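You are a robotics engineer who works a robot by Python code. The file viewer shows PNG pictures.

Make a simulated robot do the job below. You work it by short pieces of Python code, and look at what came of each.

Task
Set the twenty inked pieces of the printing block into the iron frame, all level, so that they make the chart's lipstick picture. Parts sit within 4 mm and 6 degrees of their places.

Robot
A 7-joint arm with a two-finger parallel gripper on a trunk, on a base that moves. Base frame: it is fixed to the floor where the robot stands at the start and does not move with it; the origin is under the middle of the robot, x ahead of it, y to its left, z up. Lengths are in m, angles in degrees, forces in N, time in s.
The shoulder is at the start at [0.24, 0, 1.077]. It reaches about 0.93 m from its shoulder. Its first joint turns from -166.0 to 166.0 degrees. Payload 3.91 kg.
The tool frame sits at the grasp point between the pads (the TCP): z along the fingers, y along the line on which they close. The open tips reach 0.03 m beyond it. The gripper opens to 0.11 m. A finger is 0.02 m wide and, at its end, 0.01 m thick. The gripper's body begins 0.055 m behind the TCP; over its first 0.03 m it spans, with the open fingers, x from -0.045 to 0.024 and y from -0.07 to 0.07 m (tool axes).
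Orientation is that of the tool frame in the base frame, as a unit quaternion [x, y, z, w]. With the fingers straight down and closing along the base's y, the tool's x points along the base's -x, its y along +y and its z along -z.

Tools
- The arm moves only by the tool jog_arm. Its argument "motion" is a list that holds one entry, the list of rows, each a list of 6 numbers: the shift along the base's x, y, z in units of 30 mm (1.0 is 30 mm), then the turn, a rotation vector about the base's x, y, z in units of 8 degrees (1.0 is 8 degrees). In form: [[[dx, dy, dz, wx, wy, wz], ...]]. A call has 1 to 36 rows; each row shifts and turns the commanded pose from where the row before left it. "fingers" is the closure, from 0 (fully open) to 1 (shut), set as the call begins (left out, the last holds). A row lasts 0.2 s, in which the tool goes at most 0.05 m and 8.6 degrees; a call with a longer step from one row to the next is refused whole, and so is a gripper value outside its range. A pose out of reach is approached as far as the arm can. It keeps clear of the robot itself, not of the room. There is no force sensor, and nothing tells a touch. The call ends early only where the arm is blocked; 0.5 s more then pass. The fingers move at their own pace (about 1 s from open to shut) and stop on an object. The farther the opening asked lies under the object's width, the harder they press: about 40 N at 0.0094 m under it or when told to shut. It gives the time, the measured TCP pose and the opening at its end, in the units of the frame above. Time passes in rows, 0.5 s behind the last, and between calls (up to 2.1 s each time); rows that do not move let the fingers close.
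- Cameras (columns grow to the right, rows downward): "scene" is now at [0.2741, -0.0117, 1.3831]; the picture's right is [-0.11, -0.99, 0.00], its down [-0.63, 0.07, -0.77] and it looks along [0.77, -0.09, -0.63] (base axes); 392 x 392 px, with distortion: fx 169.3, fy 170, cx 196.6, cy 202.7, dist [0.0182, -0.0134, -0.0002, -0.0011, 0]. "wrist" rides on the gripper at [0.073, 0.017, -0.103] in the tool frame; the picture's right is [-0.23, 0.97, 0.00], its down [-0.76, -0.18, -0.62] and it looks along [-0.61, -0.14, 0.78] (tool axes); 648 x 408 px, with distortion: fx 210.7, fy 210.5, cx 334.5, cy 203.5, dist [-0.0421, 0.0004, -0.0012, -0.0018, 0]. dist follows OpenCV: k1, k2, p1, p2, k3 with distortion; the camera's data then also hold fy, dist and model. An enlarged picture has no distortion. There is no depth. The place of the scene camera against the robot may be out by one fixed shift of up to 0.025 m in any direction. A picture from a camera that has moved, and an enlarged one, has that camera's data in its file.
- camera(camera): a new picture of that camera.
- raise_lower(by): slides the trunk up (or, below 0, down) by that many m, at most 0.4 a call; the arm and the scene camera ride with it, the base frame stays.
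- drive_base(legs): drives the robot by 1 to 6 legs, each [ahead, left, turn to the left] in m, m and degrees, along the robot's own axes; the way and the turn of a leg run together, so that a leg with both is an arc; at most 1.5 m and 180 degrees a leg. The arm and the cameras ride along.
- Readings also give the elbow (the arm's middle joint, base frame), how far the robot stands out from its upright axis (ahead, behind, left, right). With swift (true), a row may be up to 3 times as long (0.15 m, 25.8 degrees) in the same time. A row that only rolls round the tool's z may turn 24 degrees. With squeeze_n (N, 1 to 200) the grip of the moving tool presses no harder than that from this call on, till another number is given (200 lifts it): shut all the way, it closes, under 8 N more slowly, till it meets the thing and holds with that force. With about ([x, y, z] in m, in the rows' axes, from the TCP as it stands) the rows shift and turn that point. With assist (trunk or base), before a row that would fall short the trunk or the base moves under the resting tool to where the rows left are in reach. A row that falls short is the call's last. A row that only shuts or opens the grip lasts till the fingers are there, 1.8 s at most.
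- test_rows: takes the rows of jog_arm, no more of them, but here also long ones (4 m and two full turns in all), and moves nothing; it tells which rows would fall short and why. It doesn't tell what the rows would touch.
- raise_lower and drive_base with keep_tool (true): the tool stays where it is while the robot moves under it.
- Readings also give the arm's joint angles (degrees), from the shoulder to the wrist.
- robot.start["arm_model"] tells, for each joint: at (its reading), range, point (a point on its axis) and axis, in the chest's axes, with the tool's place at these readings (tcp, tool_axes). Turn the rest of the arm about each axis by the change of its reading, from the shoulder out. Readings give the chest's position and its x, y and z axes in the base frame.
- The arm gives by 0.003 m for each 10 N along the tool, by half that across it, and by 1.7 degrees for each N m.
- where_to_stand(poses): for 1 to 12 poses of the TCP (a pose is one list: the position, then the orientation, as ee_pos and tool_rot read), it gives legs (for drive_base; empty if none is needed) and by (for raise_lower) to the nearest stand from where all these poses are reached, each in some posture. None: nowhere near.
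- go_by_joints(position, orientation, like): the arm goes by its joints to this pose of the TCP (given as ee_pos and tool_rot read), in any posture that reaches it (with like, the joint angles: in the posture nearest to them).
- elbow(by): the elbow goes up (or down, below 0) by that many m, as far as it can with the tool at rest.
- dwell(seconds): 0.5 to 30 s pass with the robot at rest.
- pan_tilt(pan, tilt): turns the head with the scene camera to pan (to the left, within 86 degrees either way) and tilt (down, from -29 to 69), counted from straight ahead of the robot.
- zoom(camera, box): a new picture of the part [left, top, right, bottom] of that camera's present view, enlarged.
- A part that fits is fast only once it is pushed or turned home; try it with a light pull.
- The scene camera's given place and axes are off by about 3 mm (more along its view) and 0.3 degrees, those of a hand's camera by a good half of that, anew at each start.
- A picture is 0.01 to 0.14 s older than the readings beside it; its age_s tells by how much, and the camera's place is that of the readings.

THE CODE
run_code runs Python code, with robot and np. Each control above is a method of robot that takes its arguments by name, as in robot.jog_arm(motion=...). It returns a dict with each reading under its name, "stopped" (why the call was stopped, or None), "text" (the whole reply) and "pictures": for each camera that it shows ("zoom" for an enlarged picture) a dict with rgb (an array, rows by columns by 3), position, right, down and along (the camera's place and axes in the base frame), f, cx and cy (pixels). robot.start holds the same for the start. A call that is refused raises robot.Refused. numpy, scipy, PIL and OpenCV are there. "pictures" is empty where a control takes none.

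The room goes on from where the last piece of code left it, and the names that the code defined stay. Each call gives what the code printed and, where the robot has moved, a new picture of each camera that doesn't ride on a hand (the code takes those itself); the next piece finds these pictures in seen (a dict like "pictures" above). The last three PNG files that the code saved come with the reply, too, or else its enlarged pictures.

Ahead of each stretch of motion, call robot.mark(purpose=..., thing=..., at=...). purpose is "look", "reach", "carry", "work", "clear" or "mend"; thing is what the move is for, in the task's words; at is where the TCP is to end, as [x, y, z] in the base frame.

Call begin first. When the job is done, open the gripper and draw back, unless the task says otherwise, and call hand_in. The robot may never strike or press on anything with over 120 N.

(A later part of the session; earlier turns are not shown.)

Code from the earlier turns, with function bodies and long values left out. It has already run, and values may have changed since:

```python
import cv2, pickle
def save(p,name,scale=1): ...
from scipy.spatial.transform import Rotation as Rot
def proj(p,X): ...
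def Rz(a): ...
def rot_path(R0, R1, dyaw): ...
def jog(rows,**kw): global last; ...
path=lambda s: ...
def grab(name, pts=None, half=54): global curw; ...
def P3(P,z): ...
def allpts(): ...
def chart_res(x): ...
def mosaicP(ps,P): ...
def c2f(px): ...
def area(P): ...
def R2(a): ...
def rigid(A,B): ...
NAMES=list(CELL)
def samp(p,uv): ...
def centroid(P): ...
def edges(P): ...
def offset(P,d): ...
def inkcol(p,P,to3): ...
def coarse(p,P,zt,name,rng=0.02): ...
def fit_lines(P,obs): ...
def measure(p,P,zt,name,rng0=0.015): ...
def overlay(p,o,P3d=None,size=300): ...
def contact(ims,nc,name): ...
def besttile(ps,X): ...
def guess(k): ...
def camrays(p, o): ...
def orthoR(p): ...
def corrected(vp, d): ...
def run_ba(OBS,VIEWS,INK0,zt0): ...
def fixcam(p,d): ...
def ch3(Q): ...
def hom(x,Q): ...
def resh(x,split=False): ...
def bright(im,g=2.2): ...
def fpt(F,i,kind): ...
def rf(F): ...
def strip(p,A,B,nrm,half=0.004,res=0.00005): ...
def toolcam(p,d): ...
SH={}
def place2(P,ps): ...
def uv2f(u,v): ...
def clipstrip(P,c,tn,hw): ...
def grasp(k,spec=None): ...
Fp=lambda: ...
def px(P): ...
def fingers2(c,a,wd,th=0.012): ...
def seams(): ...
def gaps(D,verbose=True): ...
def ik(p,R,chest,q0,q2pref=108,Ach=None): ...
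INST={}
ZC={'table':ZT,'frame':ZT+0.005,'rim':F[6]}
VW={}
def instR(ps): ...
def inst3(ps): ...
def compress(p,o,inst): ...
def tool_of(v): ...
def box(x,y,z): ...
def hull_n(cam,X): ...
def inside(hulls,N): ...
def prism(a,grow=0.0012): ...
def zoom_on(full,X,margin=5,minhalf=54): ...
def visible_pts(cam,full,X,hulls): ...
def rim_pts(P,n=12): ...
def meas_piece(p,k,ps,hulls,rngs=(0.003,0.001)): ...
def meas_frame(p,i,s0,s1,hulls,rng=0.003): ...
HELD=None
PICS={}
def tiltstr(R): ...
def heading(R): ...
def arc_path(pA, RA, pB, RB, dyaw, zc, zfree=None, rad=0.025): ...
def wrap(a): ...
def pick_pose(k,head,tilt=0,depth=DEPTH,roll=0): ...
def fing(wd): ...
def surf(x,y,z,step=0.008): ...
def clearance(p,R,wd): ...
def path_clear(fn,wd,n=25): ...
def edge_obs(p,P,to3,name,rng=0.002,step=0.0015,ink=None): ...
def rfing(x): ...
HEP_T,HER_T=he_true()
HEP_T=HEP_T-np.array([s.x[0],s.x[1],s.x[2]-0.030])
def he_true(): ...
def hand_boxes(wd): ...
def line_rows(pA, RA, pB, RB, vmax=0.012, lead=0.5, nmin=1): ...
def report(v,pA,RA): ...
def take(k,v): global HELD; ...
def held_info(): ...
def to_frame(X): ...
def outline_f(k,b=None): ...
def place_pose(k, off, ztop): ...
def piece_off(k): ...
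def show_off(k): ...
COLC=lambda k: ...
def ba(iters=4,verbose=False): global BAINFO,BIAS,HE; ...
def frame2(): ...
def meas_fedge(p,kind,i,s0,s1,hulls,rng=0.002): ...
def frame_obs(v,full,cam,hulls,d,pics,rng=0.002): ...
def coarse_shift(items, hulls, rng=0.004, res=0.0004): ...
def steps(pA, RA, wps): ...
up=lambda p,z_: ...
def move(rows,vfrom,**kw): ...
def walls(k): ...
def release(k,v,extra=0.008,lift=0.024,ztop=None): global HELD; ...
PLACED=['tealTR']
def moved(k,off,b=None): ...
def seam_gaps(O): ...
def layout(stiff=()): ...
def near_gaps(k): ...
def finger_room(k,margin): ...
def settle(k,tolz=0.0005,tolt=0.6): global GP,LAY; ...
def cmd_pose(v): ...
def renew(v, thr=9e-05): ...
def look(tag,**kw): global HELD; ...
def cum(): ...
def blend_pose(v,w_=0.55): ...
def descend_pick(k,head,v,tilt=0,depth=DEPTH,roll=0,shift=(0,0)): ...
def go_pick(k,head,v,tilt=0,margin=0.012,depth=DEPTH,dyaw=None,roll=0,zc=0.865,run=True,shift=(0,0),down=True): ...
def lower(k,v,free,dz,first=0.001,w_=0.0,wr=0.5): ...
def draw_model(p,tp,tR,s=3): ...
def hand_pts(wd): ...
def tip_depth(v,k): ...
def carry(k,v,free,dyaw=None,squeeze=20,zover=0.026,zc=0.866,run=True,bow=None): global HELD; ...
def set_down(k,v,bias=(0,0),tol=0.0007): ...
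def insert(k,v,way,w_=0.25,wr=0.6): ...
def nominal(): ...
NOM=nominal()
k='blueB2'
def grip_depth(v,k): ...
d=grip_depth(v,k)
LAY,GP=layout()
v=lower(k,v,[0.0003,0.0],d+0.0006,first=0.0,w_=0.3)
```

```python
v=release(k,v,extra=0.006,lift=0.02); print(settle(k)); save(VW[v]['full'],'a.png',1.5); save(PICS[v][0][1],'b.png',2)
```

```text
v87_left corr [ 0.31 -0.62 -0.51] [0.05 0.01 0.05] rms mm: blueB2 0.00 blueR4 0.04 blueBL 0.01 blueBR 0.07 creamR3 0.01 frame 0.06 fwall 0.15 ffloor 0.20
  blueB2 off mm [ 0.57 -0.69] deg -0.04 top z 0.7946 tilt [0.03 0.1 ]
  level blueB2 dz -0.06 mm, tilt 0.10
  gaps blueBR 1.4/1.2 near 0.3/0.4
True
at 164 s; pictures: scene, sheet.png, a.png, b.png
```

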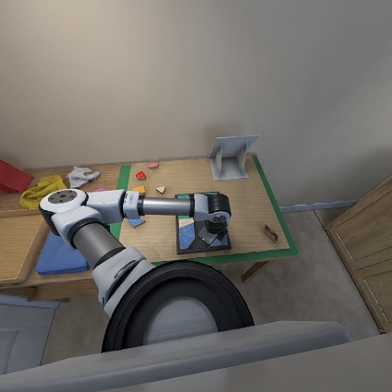

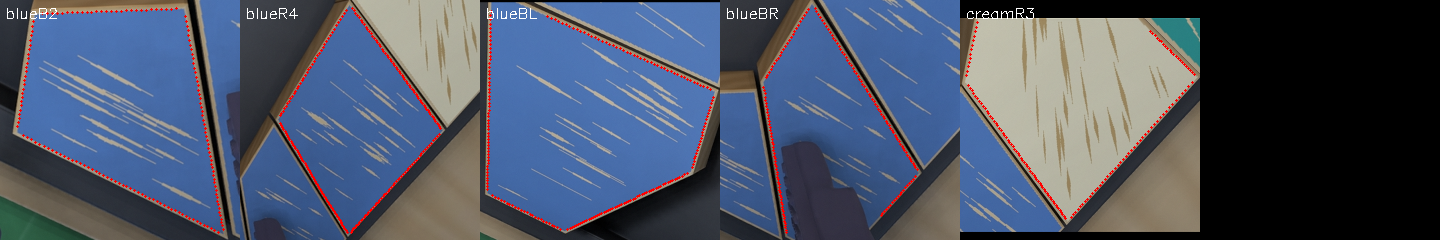

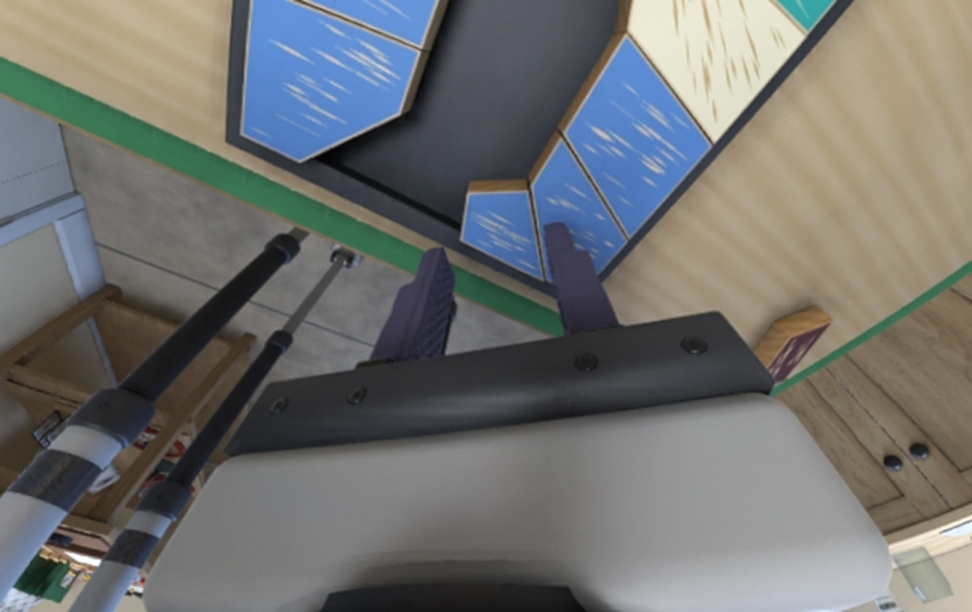

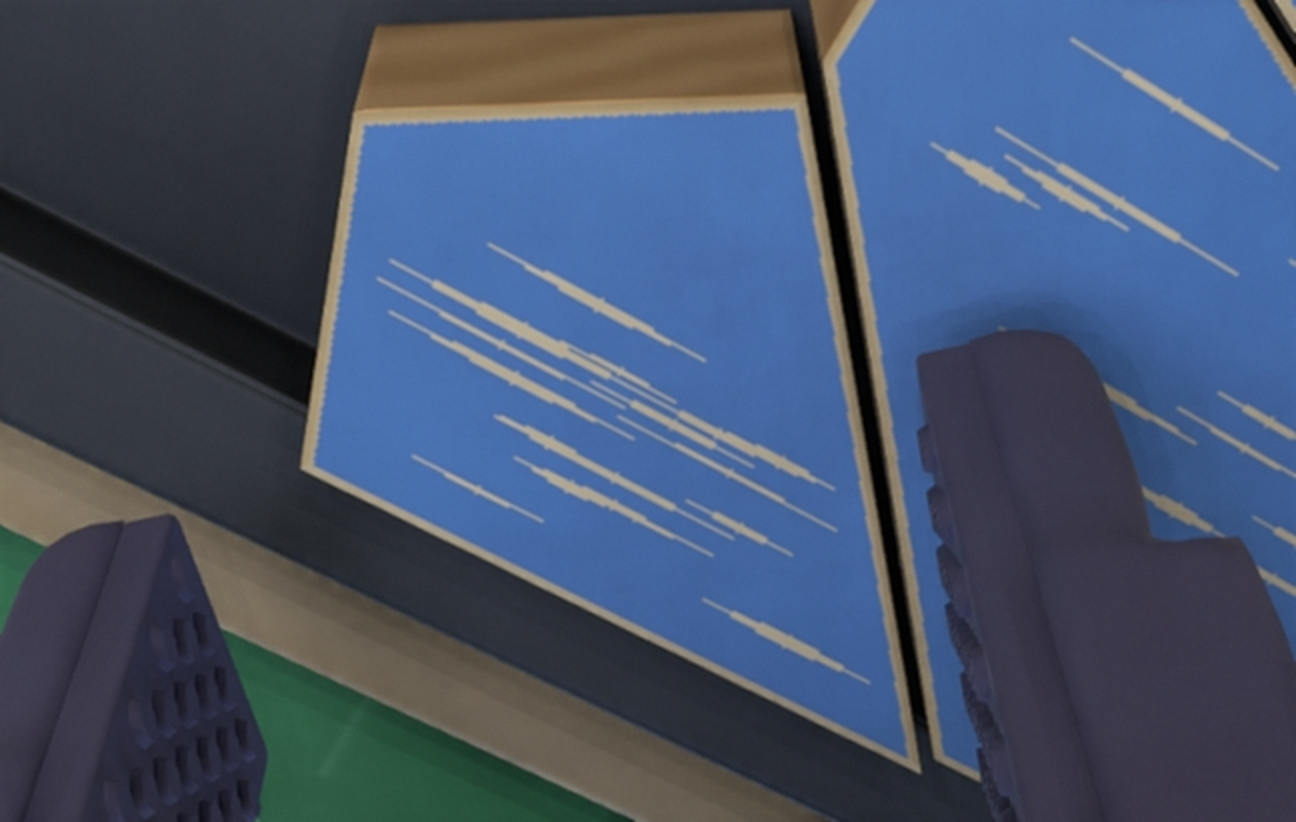

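```python
k='blueB1'; v=go_pick(k,67,v,depth=0.0068); print(tip_depth(v,k)); save(VW[v]['full'],'a.png',1.5)
print(LAY[k]*[1000,1000,57.3],[(a,b,round(float(g),2)) for a,b,g in GP if k in(a,b)])
carry(k,v,[0.0005,0.0],run=False,dyaw=-159,zover=0.027,zc=0.86)
```

```text
blueB1 pick [0.917 0.129 0.812] turn 27 12 rows; clear [0.294 0.341] [0.397 0.341] finger room (np.float64(0.0277), 'purple') every row is in reach
  q [-83.1, 90.3, 107.6, 113.6, 96.8, 73.8, -98.1]
v88_hover corr [0.14 1.14 0.29] [-0.06 -0.08 -0.  ] rms mm: blueB1 0.03 purple 0.02 creamT 0.01 yellow 0.01
  tool minus aim: mm [-1.08 -0.34 -0.12] deg [-0.13  0.04  0.03]
v89_down corr [0.23 0.09 0.46] [ 0.08  0.07 -0.02] rms mm: blueB1 0.02 purple 0.01 creamT 0.01 yellow 0.01
  tool minus aim: mm [-0.12 -1.06 -0.14] deg [ 0.1   0.1  -0.09]
  in hand: grasp point (tool) mm [ 0.99 -0.25 23.05] axis off deg 0.09 normal [ 0.05 -0.12] | world tilt [0.01 0.01] top z 0.7888 width 0.0538 exp 0.0415
[7.  6.9 7.  6.9]
[ 0.7665 -0.1235 -0.0074] [('blueB1', 'purple', 0.9), ('blueB1', 'purple', 0.95), ('blueB1', 'blueB2', 1.27), ('blueB1', 'blueB2', 1.27), ('blueB1', 'blueBL', 0.77), ('blueB1', 'blueBL', 1.13), ('blueB1', 'near', 0.49), ('blueB1', 'near', 0.34)]
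blueB1 carry to [ 0.79  -0.123  0.845] turn -159 22 rows; clear [0.285 0.334] every row is in reach
at 167 s; pictures: scene, sheet.png, a.png
```

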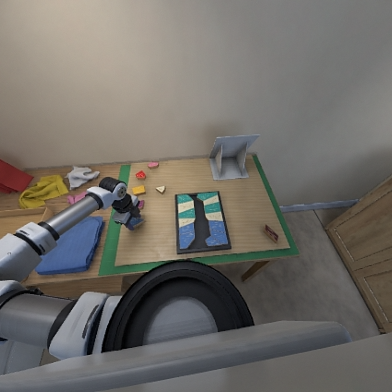

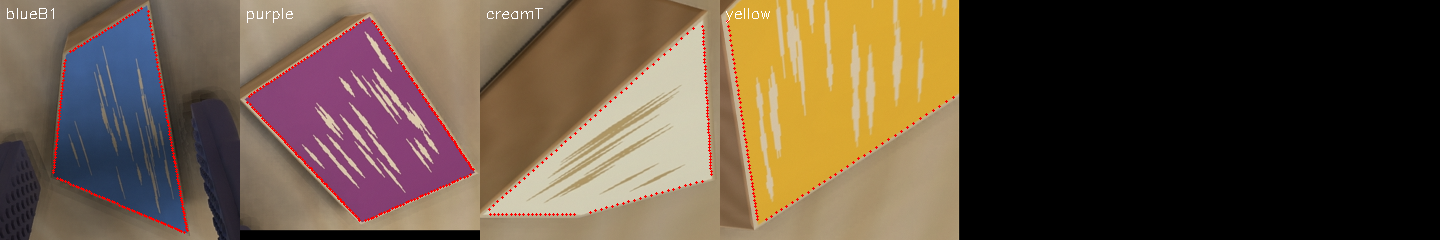

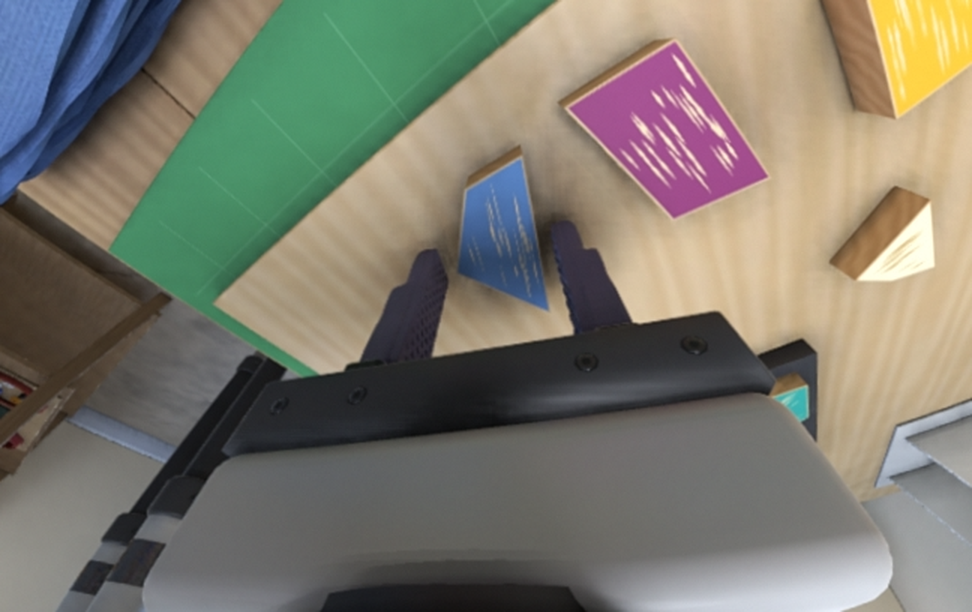

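```python
v=carry(k,v,[0.0003,-0.0002],dyaw=-159,zover=0.028,zc=0.861)
v=lower(k,v,[0.0003,-0.0002],0.0212,w_=0.6); save(VW[v]['full'],'a.png',1.5)
```

```text
blueB1 carry to [ 0.79  -0.123  0.846] turn -159 22 rows; clear [0.285 0.334] every row is in reach
  q [-57.9, 96.5, 114.8, 144.9, 107.2, 70.5, 3.3] 0.0401
v90_over corr [-0.03 -0.8  -0.78] [ 0.16 -0.01 -0.09] rms mm: blueB1 0.00 blueB2 0.02 blueR4 0.02 creamR3 0.04 blueBR 0.03 tealL2 0.03 tealR2 0.05 creamL3 0.04 creamL1 0.03 frame 0.07 fwall 0.10 ffloor 0.03
  tool minus aim: mm [ 0.92 -0.35 -1.2 ] deg [ 0.05 -0.15  0.17]
  in hand: grasp point (tool) mm [ 1.27 -0.13 22.68] axis off deg 0.07 normal [ 0.19 -0.02] | world tilt [ 0.19 -0.26] top z 0.8218 width 0.0401 exp 0.0415
  blueB1 off mm [ 2.1  -0.91] deg 0.14 top z 0.8218 tilt [ 0.19 -0.26]
  gaps blueB2 0.1/0.1 blueBL 0.6/0.8 near 1.9/1.6
  delta [-0.34  0.5  -6.63] q [-57.5, 96.0, 116.0, 144.6, 108.5, 70.3, 3.3]
v91_low corr [ 0.75 -1.35  0.2 ] [-0.02 -0.12 -0.08] rms mm: blueB1 0.00 blueB2 0.02 blueBR 0.02 blueR4 0.01 creamR3 0.03 tealL2 0.03 creamL3 0.04 creamL1 0.03 tealR2 0.05 frame 0.07 fwall 0.08 ffloor 0.07
  tool minus aim: mm [-0.05 -1.68 -0.13] deg [ 0.19 -0.31 -0.24]
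  in hand: grasp point (tool) mm [ 1.26 -0.13 22.67] axis off deg 0.07 normal [ 0.19 -0.03] | world tilt [ 0.18 -0.29] top z 0.8158 width 0.0401 exp 0.0415
  blueB1 off mm [ 1.17 -1.91] deg -0.24 top z 0.8158 tilt [ 0.18 -0.29]
  gaps blueB2 -0.6/-0.5 blueBL 1.7/2.3 near 0.8/0.9
at 174 s; pictures: scene, sheet.png, a.png
```

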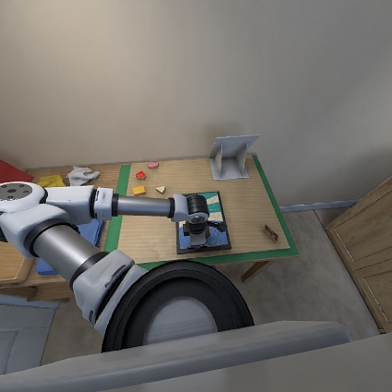

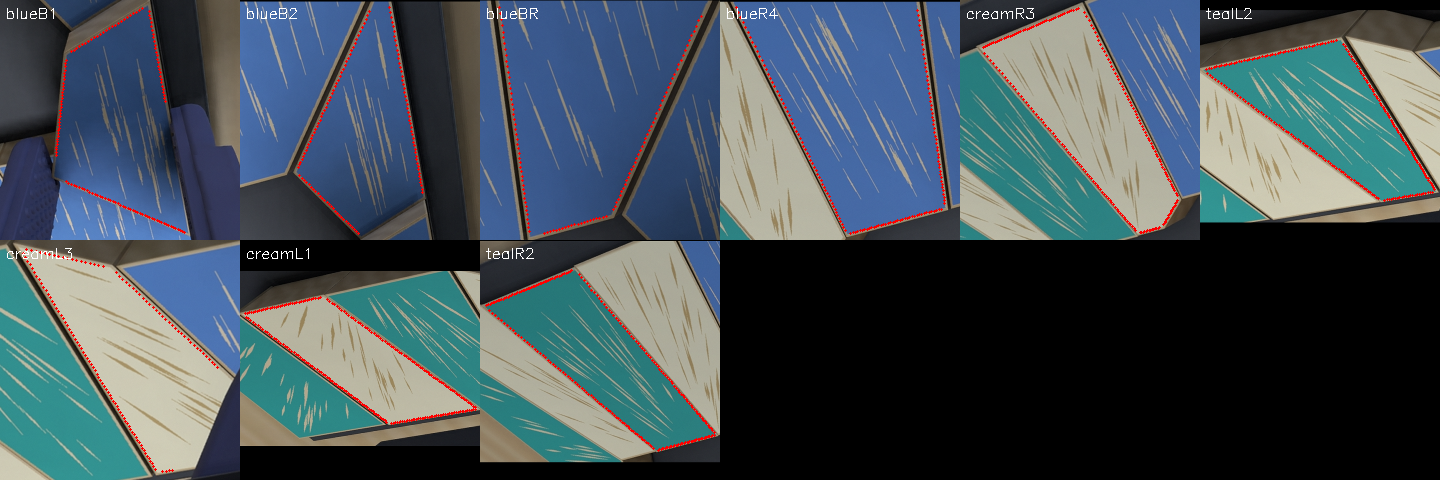

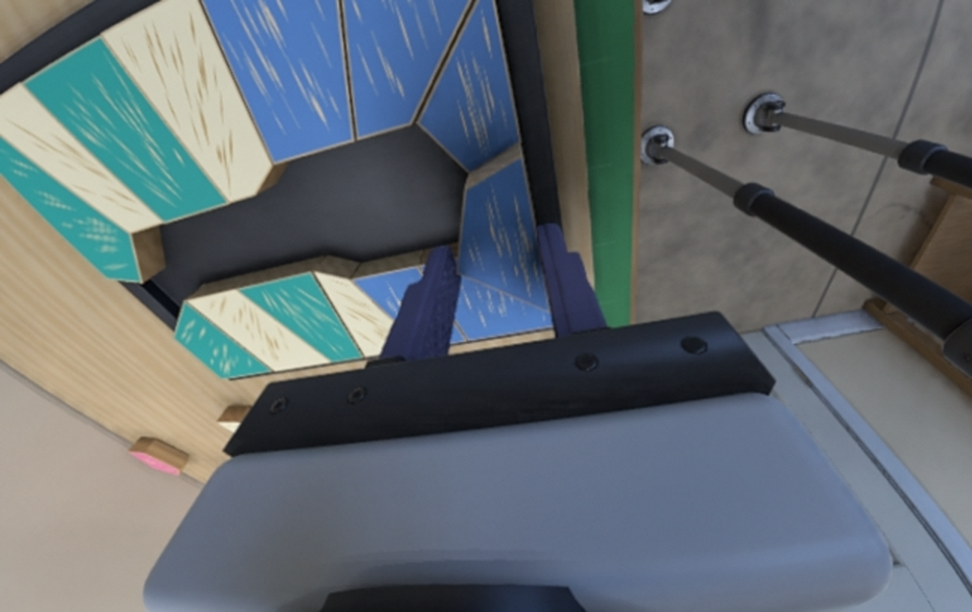

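```python
d=grip_depth(v,k); print(d); f_=[0.0002,0.0]
v=insert(k,v,[(f_,0.0208),(f_,0.018),(f_,0.013),(f_,d+0.0007)],w_=0.25); print('tips above neighbours %.2f'%((piece_off(k)[1]-ZC['frame'])*1000-tip_depth(v,k).max()))
```

```text
0.0074
  delta [  0.05   1.46 -13.08] q [-57.3, 94.8, 118.1, 143.6, 110.3, 69.5, 3.4]
v92_in corr [-0.25  0.43 -0.48] [ 0.01 -0.04  0.04] rms mm: blueB1 0.00 blueB2 0.01 blueBR 0.02 blueR4 0.01 creamR3 0.04 creamL3 0.01 tealR2 0.05 tealL2 0.03 blueL4 0.02 frame 0.10 fwall 0.04 ffloor 0.11
  tool minus aim: mm [ 0.33 -0.37  0.07] deg [-0.06  0.05  0.  ]
  in hand: grasp point (tool) mm [ 1.26 -0.13 22.67] axis off deg 0.07 normal [0.18 0.02] | world tilt [-0.07 -0.  ] top z 0.8029 width 0.0401 exp 0.0415
  blueB1 off mm [ 1.29 -0.51] deg -0.01 top z 0.8029 tilt [-0.07 -0.  ]
  gaps blueB2 0.8/0.8 blueBL 0.7/1.1 near 1.0/0.9
tips above neighbours 0.76
at 176 s; pictures: scene, sheet.png
```

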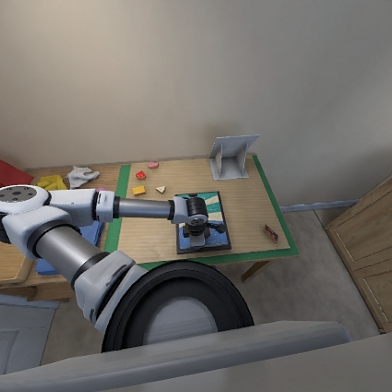

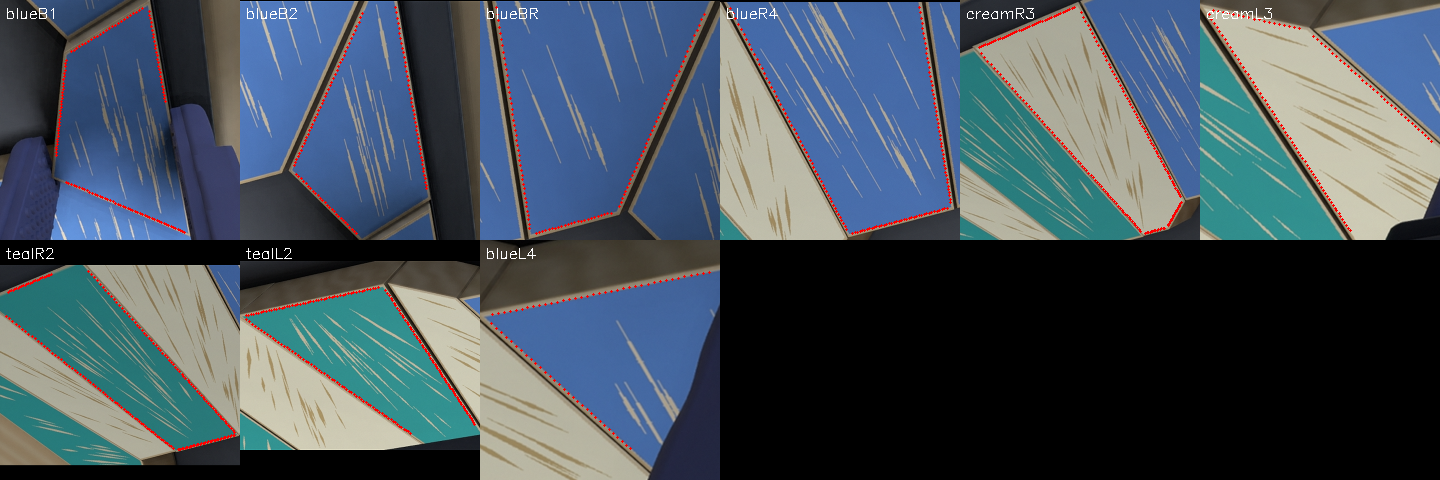

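```python
v=release(k,v,extra=0.006,lift=0.02); save(VW[v]['full'],'b.png',1.5); assert settle(k)
k='creamT'; v=go_pick(k,-81,v,depth=0.0066); print(tip_depth(v,k)); save(VW[v]['full'],'a.png',1.5)
print(LAY[k]*[1000,1000,57.3],[(a,b,round(float(g),2)) for a,b,g in GP if k in(a,b)])
carry(k,v,[0,0],run=False,zover=0.028)
```

```text
v93_left corr [-0.32 -0.7  -0.82] [-0.02 -0.03 -0.04] rms mm: blueB1 0.00 blueB2 0.02 creamR3 0.02 blueBR 0.01 blueR4 0.01 blueBL 0.03 tealL2 0.03 tealR2 0.03 creamL1 0.02 frame 0.07 fwall 0.02 ffloor 0.07
  blueB1 off mm [ 1.07 -0.46] deg -0.07 top z 0.7946 tilt [ 0.14 -0.1 ]
  level blueB1 dz -0.18 mm, tilt 0.14
  gaps blueB2 0.8/0.8 blueBL 0.8/1.2 near 0.8/0.7
creamT pick [1.081 0.012 0.812] turn 11 11 rows; clear [0.181 0.185] [0.189 0.185] finger room (np.float64(0.0668), 'yellow') every row is in reach
  q [-50.2, 92.4, 109.7, 86.5, 85.8, 70.8, 46.1]
v94_hover corr [ 0.86 -0.23  0.48] [ 0.06 -0.03 -0.01] rms mm: creamT 0.01 tealTL 0.02 pink 0.03 creamL1 0.01
  tool minus aim: mm [ 0.47  0.35 -0.44] deg [-0.16  0.33 -0.03]
v95_down corr [-0.51 -0.45  0.31] [-0.01 -0.07  0.04] rms mm: creamT 0.01 tealTL 0.00 pink 0.02
  tool minus aim: mm [-0.28  0.84  1.2 ] deg [-0.2  -0.25 -0.07]
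  in hand: grasp point (tool) mm [ 0.77 -0.05 24.59] axis off deg 0.07 normal [ 0.23 -0.22] | world tilt [0. 0.] top z 0.7888 width 0.0494 exp 0.0372
[5.5 5.3 5.6 5.4]
[-0.1069 -0.4723  0.0574] [('creamT', 'tealTR', 0.87), ('creamT', 'tealTR', 0.97), ('creamT', 'red', 0.82), ('creamT', 'red', 0.78), ('creamT', 'tealTL', 0.55), ('creamT', 'tealTL', 0.63), ('creamT', 'far', 0.26), ('creamT', 'far', 0.22)]
creamT carry to [ 1.009 -0.137  0.847] turn -11 8 rows; clear [0.134 0.185] every row is in reach
at 181 s; pictures: scene, b.png, sheet.png, a.png
```

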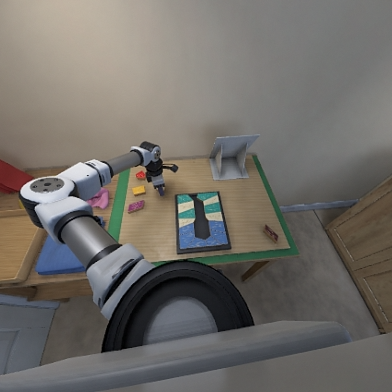

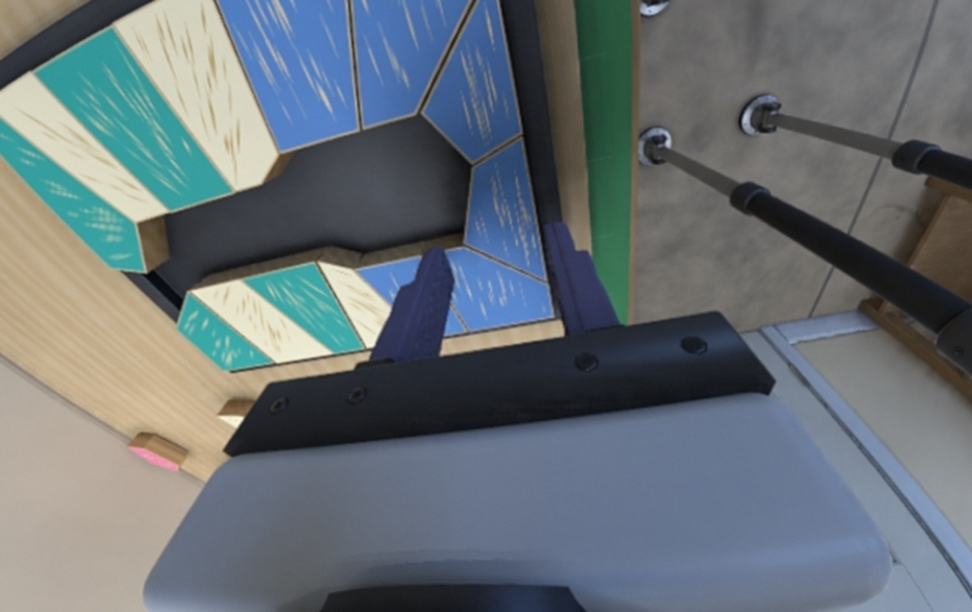

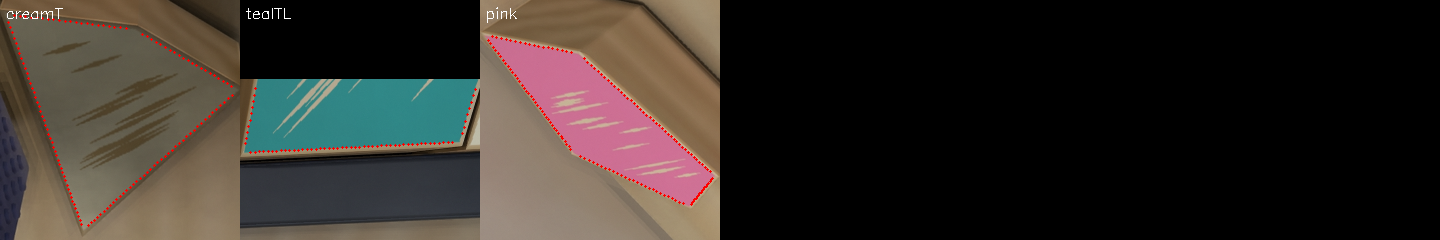

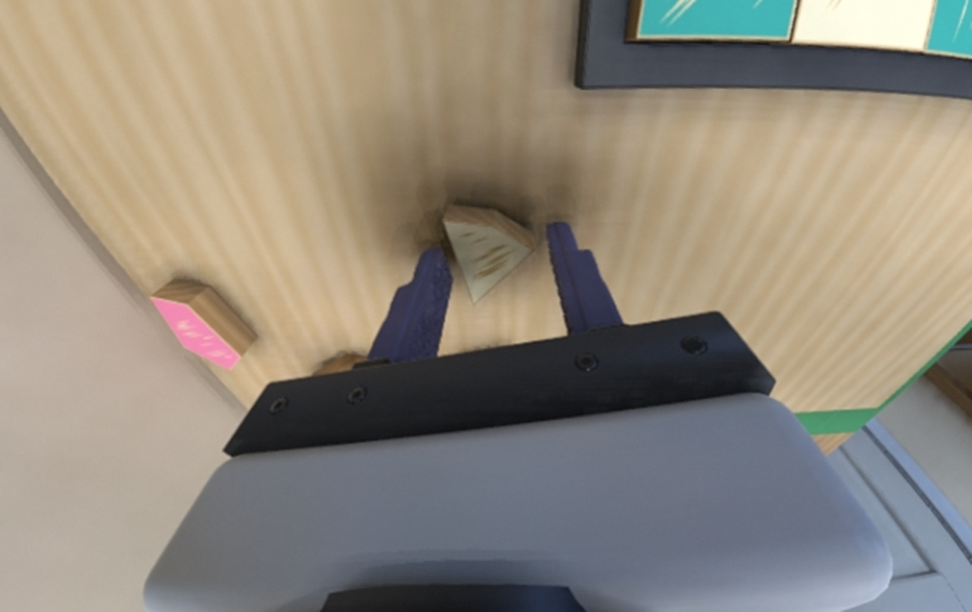

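```python
v=carry(k,v,[0.0002,0.0],zover=0.028)
v=lower(k,v,[0.0002,0.0],0.0212,w_=0.5); save(VW[v]['full'],'a.png',1.5); save(PICS[v][0][1],'b.png',2)
```

```text
creamT carry to [ 1.01  -0.137  0.847] turn -11 8 rows; clear [0.134 0.185] every row is in reach
  q [-42.9, 95.3, 109.1, 105.1, 89.8, 69.8, 30.8] 0.0364
v96_over corr [ 0.65 -0.15 -0.09] [ 0.01 -0.09  0.03] rms mm: creamT 0.01 tealTR 0.03 tealL2 0.02 creamR1 0.02 creamL3 0.03 tealR2 0.02 blueL4 0.02 creamR3 0.01 creamL1 0.01 frame 0.10
  tool minus aim: mm [-0.24  1.14  0.53] deg [-0.18 -0.05  0.1 ]
  in hand: grasp point (tool) mm [ 0.95 -0.04 24.3 ] axis off deg 0.20 normal [ 0.53 -0.44] | world tilt [0.13 0.16] top z 0.8236 width 0.0364 exp 0.0372
  creamT off mm [-0.21  0.43] deg 0.29 top z 0.8236 tilt [0.13 0.16]
  gaps tealTR 1.8/1.8 tealTL -0.2/-0.3 far 0.5/0.2
  delta [ 0.07 -0.28 -7.38] q [-42.5, 94.7, 109.7, 104.7, 90.3, 69.4, 30.6]
v97_low corr [ 0.75  0.41 -0.12] [-0.09 -0.06  0.05] rms mm: creamT 0.03 tealTR 0.03 creamR1 0.02 tealL2 0.01 tealR2 0.02 creamL3 0.03 creamR3 0.02 creamL1 0.06 blueBL 0.02 frame 0.09
  tool minus aim: mm [ 0.34 -0.41  1.17] deg [0.11 0.15 0.29]
  in hand: grasp point (tool) mm [ 3.25  0.9  21.21] axis off deg 0.04 normal [-0.03  0.49] | world tilt [-0.48 -0.76] top z 0.8204 width 0.0364 exp 0.0372
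  creamT off mm [-0.56 -3.1 ] deg 0.19 top z 0.8204 tilt [-0.48 -0.76]
  gaps tealTR -1.7/-1.7 tealTL 2.5/2.5 far 0.8/0.6
at 185 s; pictures: scene, sheet.png, a.png, b.png
```

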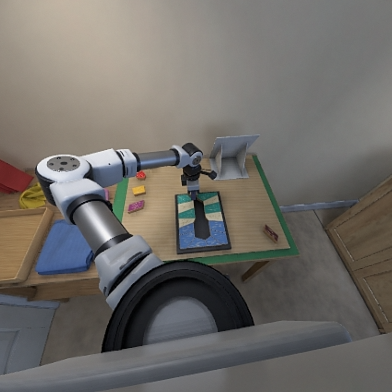

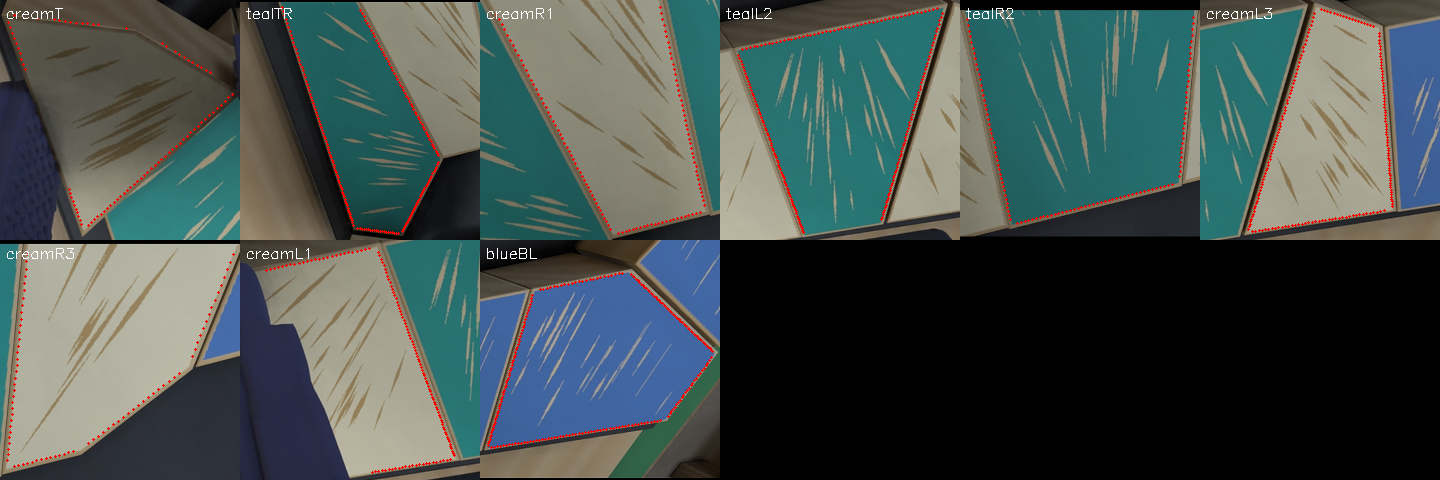

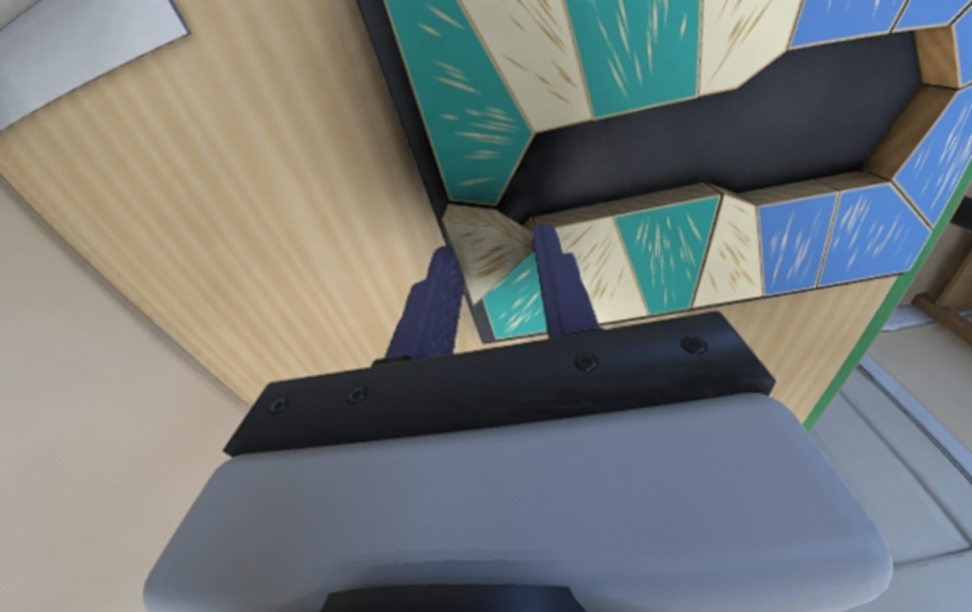

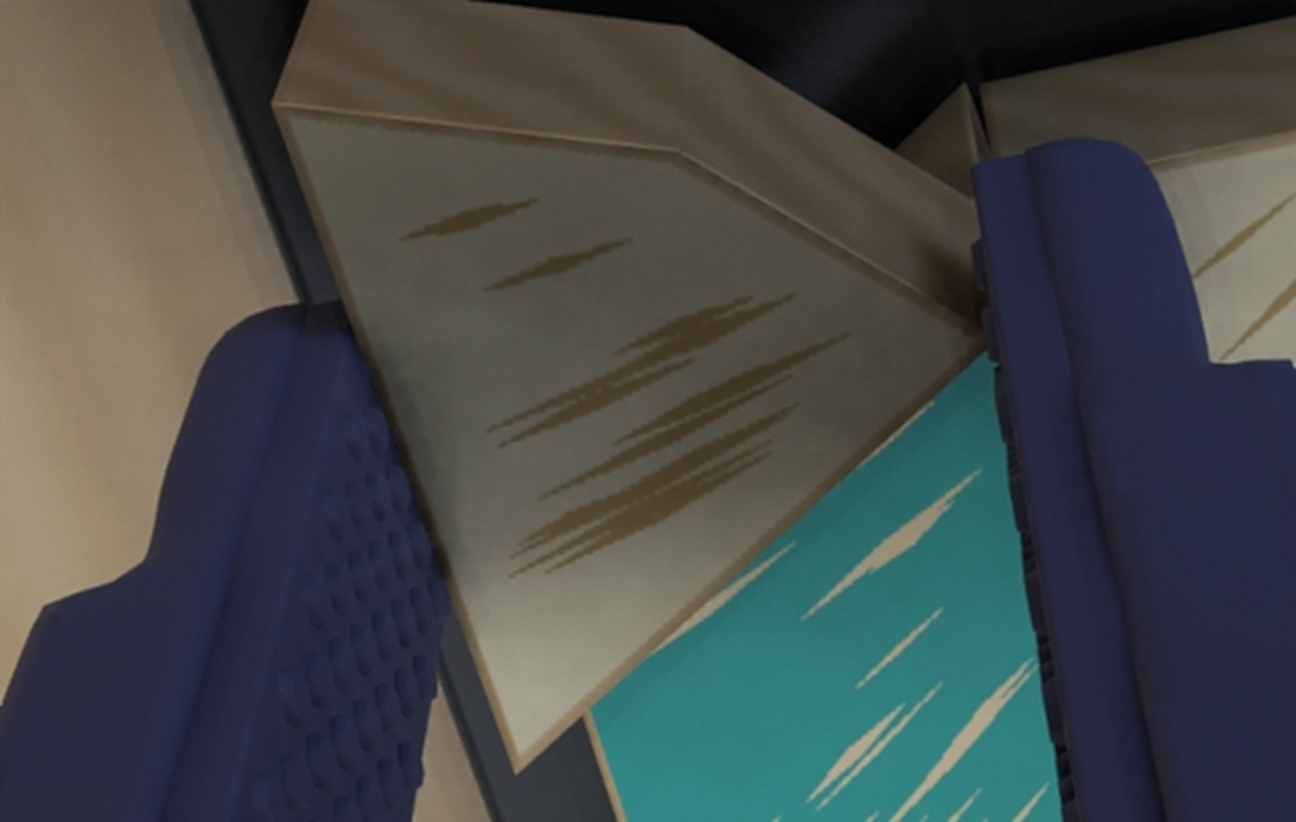

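```python
va=[x for x in VW if x.startswith('v96_')][0]
def held_from(vv):
    tp,tR=tool_of(vv); ps=INST[k+'@'+vv]['pose']; return (k,tR.T@instR(ps),tR.T@(np.array([ps[0],ps[1],ps[3]])-tp))
Hd=held_from(va); ims=[]
for vv in (va,v):
    p=PICS[vv][0][1]; q=dict(p); q['position']=HEP_T; q['right'],q['down'],q['along']=HER_T.T
    im=cv2.resize(bright(p['rgb'],1.6),None,fx=1.5,fy=1.5,interpolation=cv2.INTER_CUBIC)
    for b,col in ((0,(255,0,0)),):
        u=(proj(q,P3(offset(SH[k],b),0)@Hd[1].T+Hd[2])+.5)*1.5
        for x in u: cv2.drawMarker(im,(int(x[0]),int(x[1])),col,cv2.MARKER_CROSS,14,1)
    ims.append(im[:600,:960])
contact(ims,2,'a.png')
```

```text
at 185 s; pictures: a.png
```

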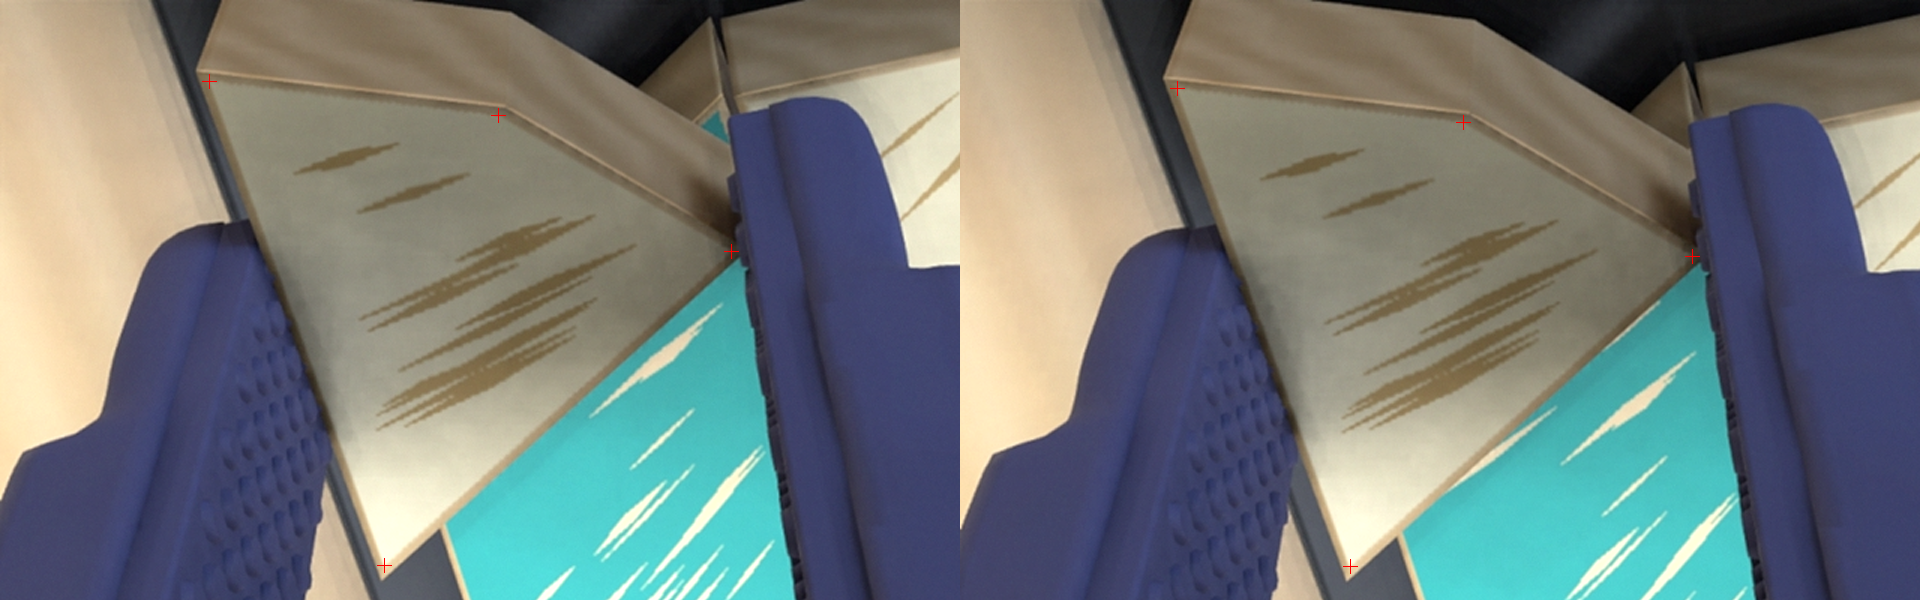

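```python
def fix_held(v,Hd):
    global HELD
    k=Hd[0]; a=k+'@'+v; VW[v]['obs']=[o for o in VW[v]['obs'] if o[0]!=a]; ba(3)
    tp,tR=tool_of(v); Rp=tR@Hd[1]; t_=tR@Hd[2]+tp; yaw=np.arctan2(Rp[1,0],Rp[0,0]); tl=Rot.from_matrix(Rp@Rz(-np.degrees(yaw))).as_rotvec()
    INST[a]['pose']=np.r_[t_[:2],yaw,t_[2],tl[:2]]; HELD=Hd; print('  with the earlier in-hand pose:'); show_off(k); print('  gaps',near_gaps(k))
def check_held(v,Hd,tol=0.0007):
    c=np.r_[centroid(SH[Hd[0]]),0]; j=np.linalg.norm((HELD[1]@c+HELD[2])-(Hd[1]@c+Hd[2])); print('  in-hand change %.2f mm'%(j*1000)); return j<tol
fix_held(v,Hd)
d=grip_depth(v,k); print(d); f_=[0.0,0.0]
v=insert(k,v,[(f_,0.0208),(f_,0.018),(f_,0.012),(f_,d+0.0007)],w_=0.25)
if not check_held(v,Hd): fix_held(v,Hd)
print('tips above neighbours %.2f'%((piece_off(k)[1]-ZC['frame'])*1000-tip_depth(v,k).max())); save(PICS[v][0][1],'b.png',2)
```

```text
with the earlier in-hand pose:
  creamT off mm [ 0.4 -0.8] deg 0.35 top z 0.8172 tilt [0.11 0.15]
  gaps tealTR 0.8/0.8 tealTL 1.2/1.0 far -0.1/-0.4
0.005900000000000001
  delta [ -0.5    0.46 -15.42] q [-42.2, 93.5, 111.2, 104.3, 92.1, 68.0, 30.7]
v98_in corr [-0.95  0.69  0.27] [-0.02 -0.05 -0.  ] rms mm: creamT 0.01 creamR1 0.01 tealTR 0.03 tealR2 0.02 creamR3 0.01 tealL2 0.02 creamL3 0.03 blueL4 0.03 blueBL 0.02 frame 0.11
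  tool minus aim: mm [-0.07  0.51 -0.19] deg [ 0.06 -0.18 -0.17]
  in hand: grasp point (tool) mm [ 0.96 -0.06 24.33] axis off deg 0.24 normal [ 0.95 -0.34] | world tilt [ 0.47 -0.31] top z 0.8012 width 0.0364 exp 0.0372
  creamT off mm [-0.1   0.04] deg -0.08 top z 0.8012 tilt [ 0.47 -0.31]
  gaps tealTR 1.3/1.4 tealTL 0.1/0.3 far 0.2/0.3
  in-hand change 0.03 mm
tips above neighbours 0.39
at 186 s; pictures: scene, sheet.png, b.png
```

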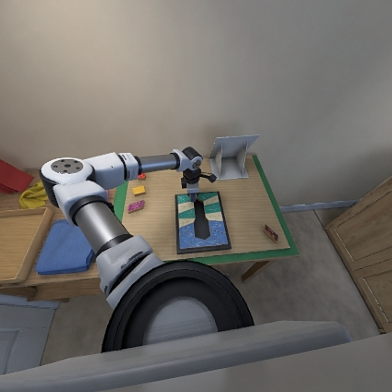

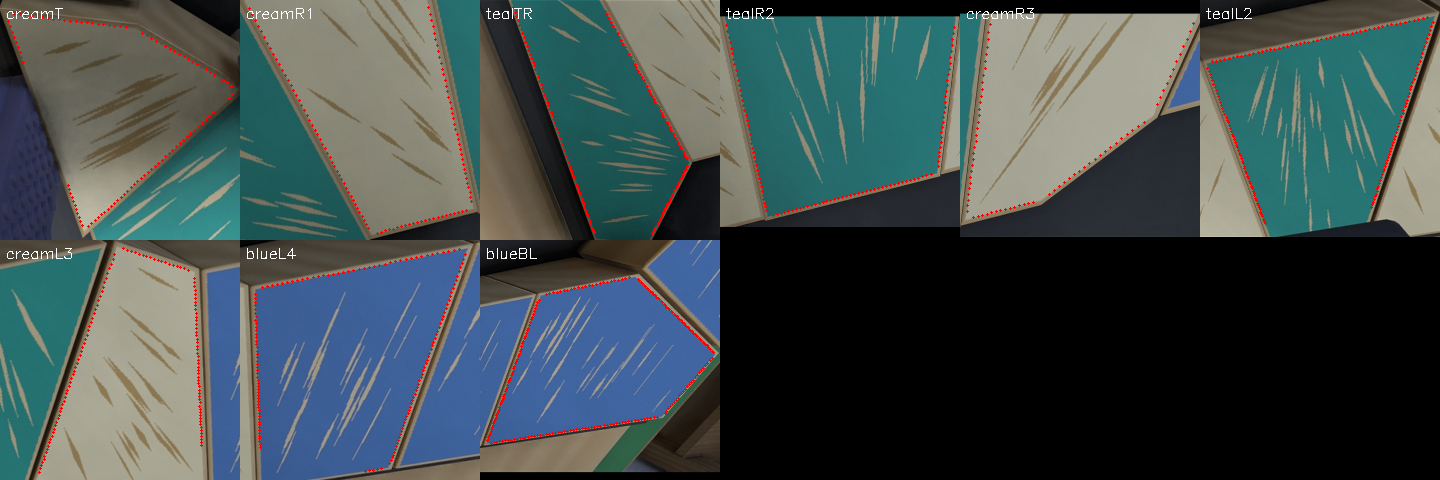

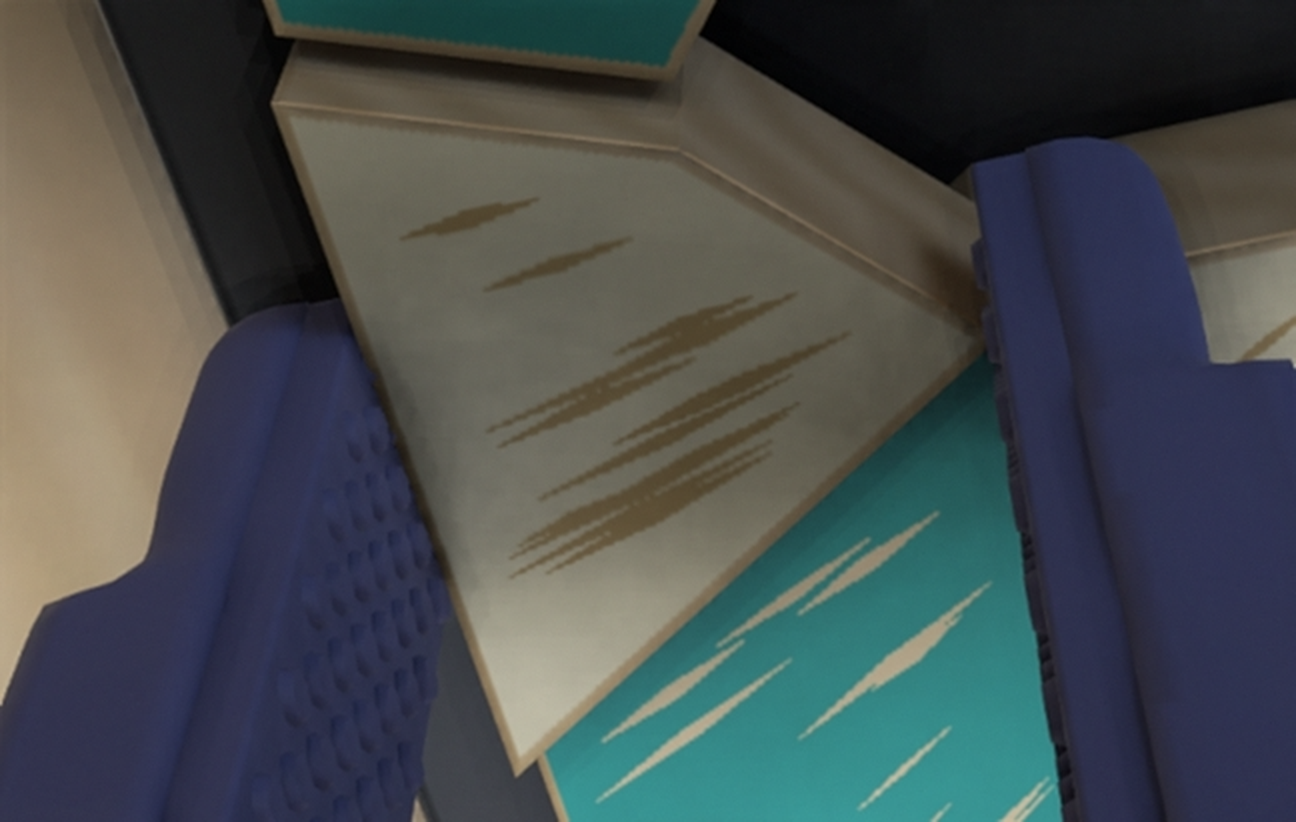

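```python
v=release(k,v,extra=0.006,lift=0.02); save(VW[v]['full'],'b.png',1.5); assert settle(k,tolt=0.9)
k='maroon'; v=go_pick(k,-151,v,depth=0.0068,dyaw=-59); print(tip_depth(v,k)); save(VW[v]['full'],'a.png',1.5)
print(LAY[k]*[1000,1000,57.3],[(a,b,round(float(g),2)) for a,b,g in GP if k in(a,b)])
carry(k,v,[0.002,0.002],run=False,zover=0.027,dyaw=149)
```

```text
v99_left corr [-0.46 -0.9   1.23] [-0.02 -0.08 -0.04] rms mm: creamT 0.01 tealTR 0.08 tealL2 1.01 creamR1 0.02 creamL3 0.12 tealTL 0.81 tealR2 0.02 blueL4 0.08 creamR3 0.02 frame 0.12
  nudged tealL2 [-1.44 -0.11] deg -0.46
  nudged tealTL [-0.8  -0.36] deg -1.07
  nudged creamL3 [-0.15  0.01] deg -0.25
  creamT off mm [-0.31  0.07] deg -0.21 top z 0.7949 tilt [0.11 0.06]
  level creamT dz 0.03 mm, tilt 0.11
  gaps tealTR 1.2/1.4 tealTL 0.7/0.2 far 0.3/0.6
maroon pick [ 0.789 -0.438  0.812] turn -59 12 rows; clear [0.13  0.255] [0.299 0.467] finger room (np.float64(0.5474), 'purple') every row is in reach
  q [0.3, 91.4, 108.5, 112.4, 95.9, 72.2, 38.4]
v100_hover corr [0.38 0.21 0.69] [ 0.02 -0.02  0.  ] rms mm: maroon 0.03 blueB2 0.03 blueB1 0.02 blueBL 0.05
  tool minus aim: mm [-2.03 -1.25 -0.57] deg [-0.25  0.   -0.29]
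v101_down corr [0.04 0.19 1.08] [-0.03 -0.03  0.03] rms mm: maroon 0.02 blueB2 0.03
  tool minus aim: mm [ 1.15  1.82 -0.  ] deg [-0.01  0.04  0.06]
  in hand: grasp point (tool) mm [ 1.88 -1.05 23.19] axis off deg -0.08 normal [0.02 0.01] | world tilt [-0.    0.01] top z 0.7889 width 0.0381 exp 0.0255
[6.8 6.8 6.8 6.8]
[ 0.062   0.2344 -0.2924] [('maroon', 'pink', 1.0), ('maroon', 'pink', 0.88), ('maroon', 'purple', 0.62), ('maroon', 'purple', 0.79), ('blueR4', 'maroon', 0.9), ('blueR4', 'maroon', 0.97), ('blueB2', 'maroon', 0.86), ('blueB2', 'maroon', 1.0), ('blueBR', 'maroon', 1.07), ('blueBR', 'maroon', 1.03)]
maroon carry to [ 0.836 -0.171  0.845] turn 149 21 rows; clear [0.223 0.38 ] every row is in reach
at 191 s; pictures: scene, b.png, sheet.png, a.png
```

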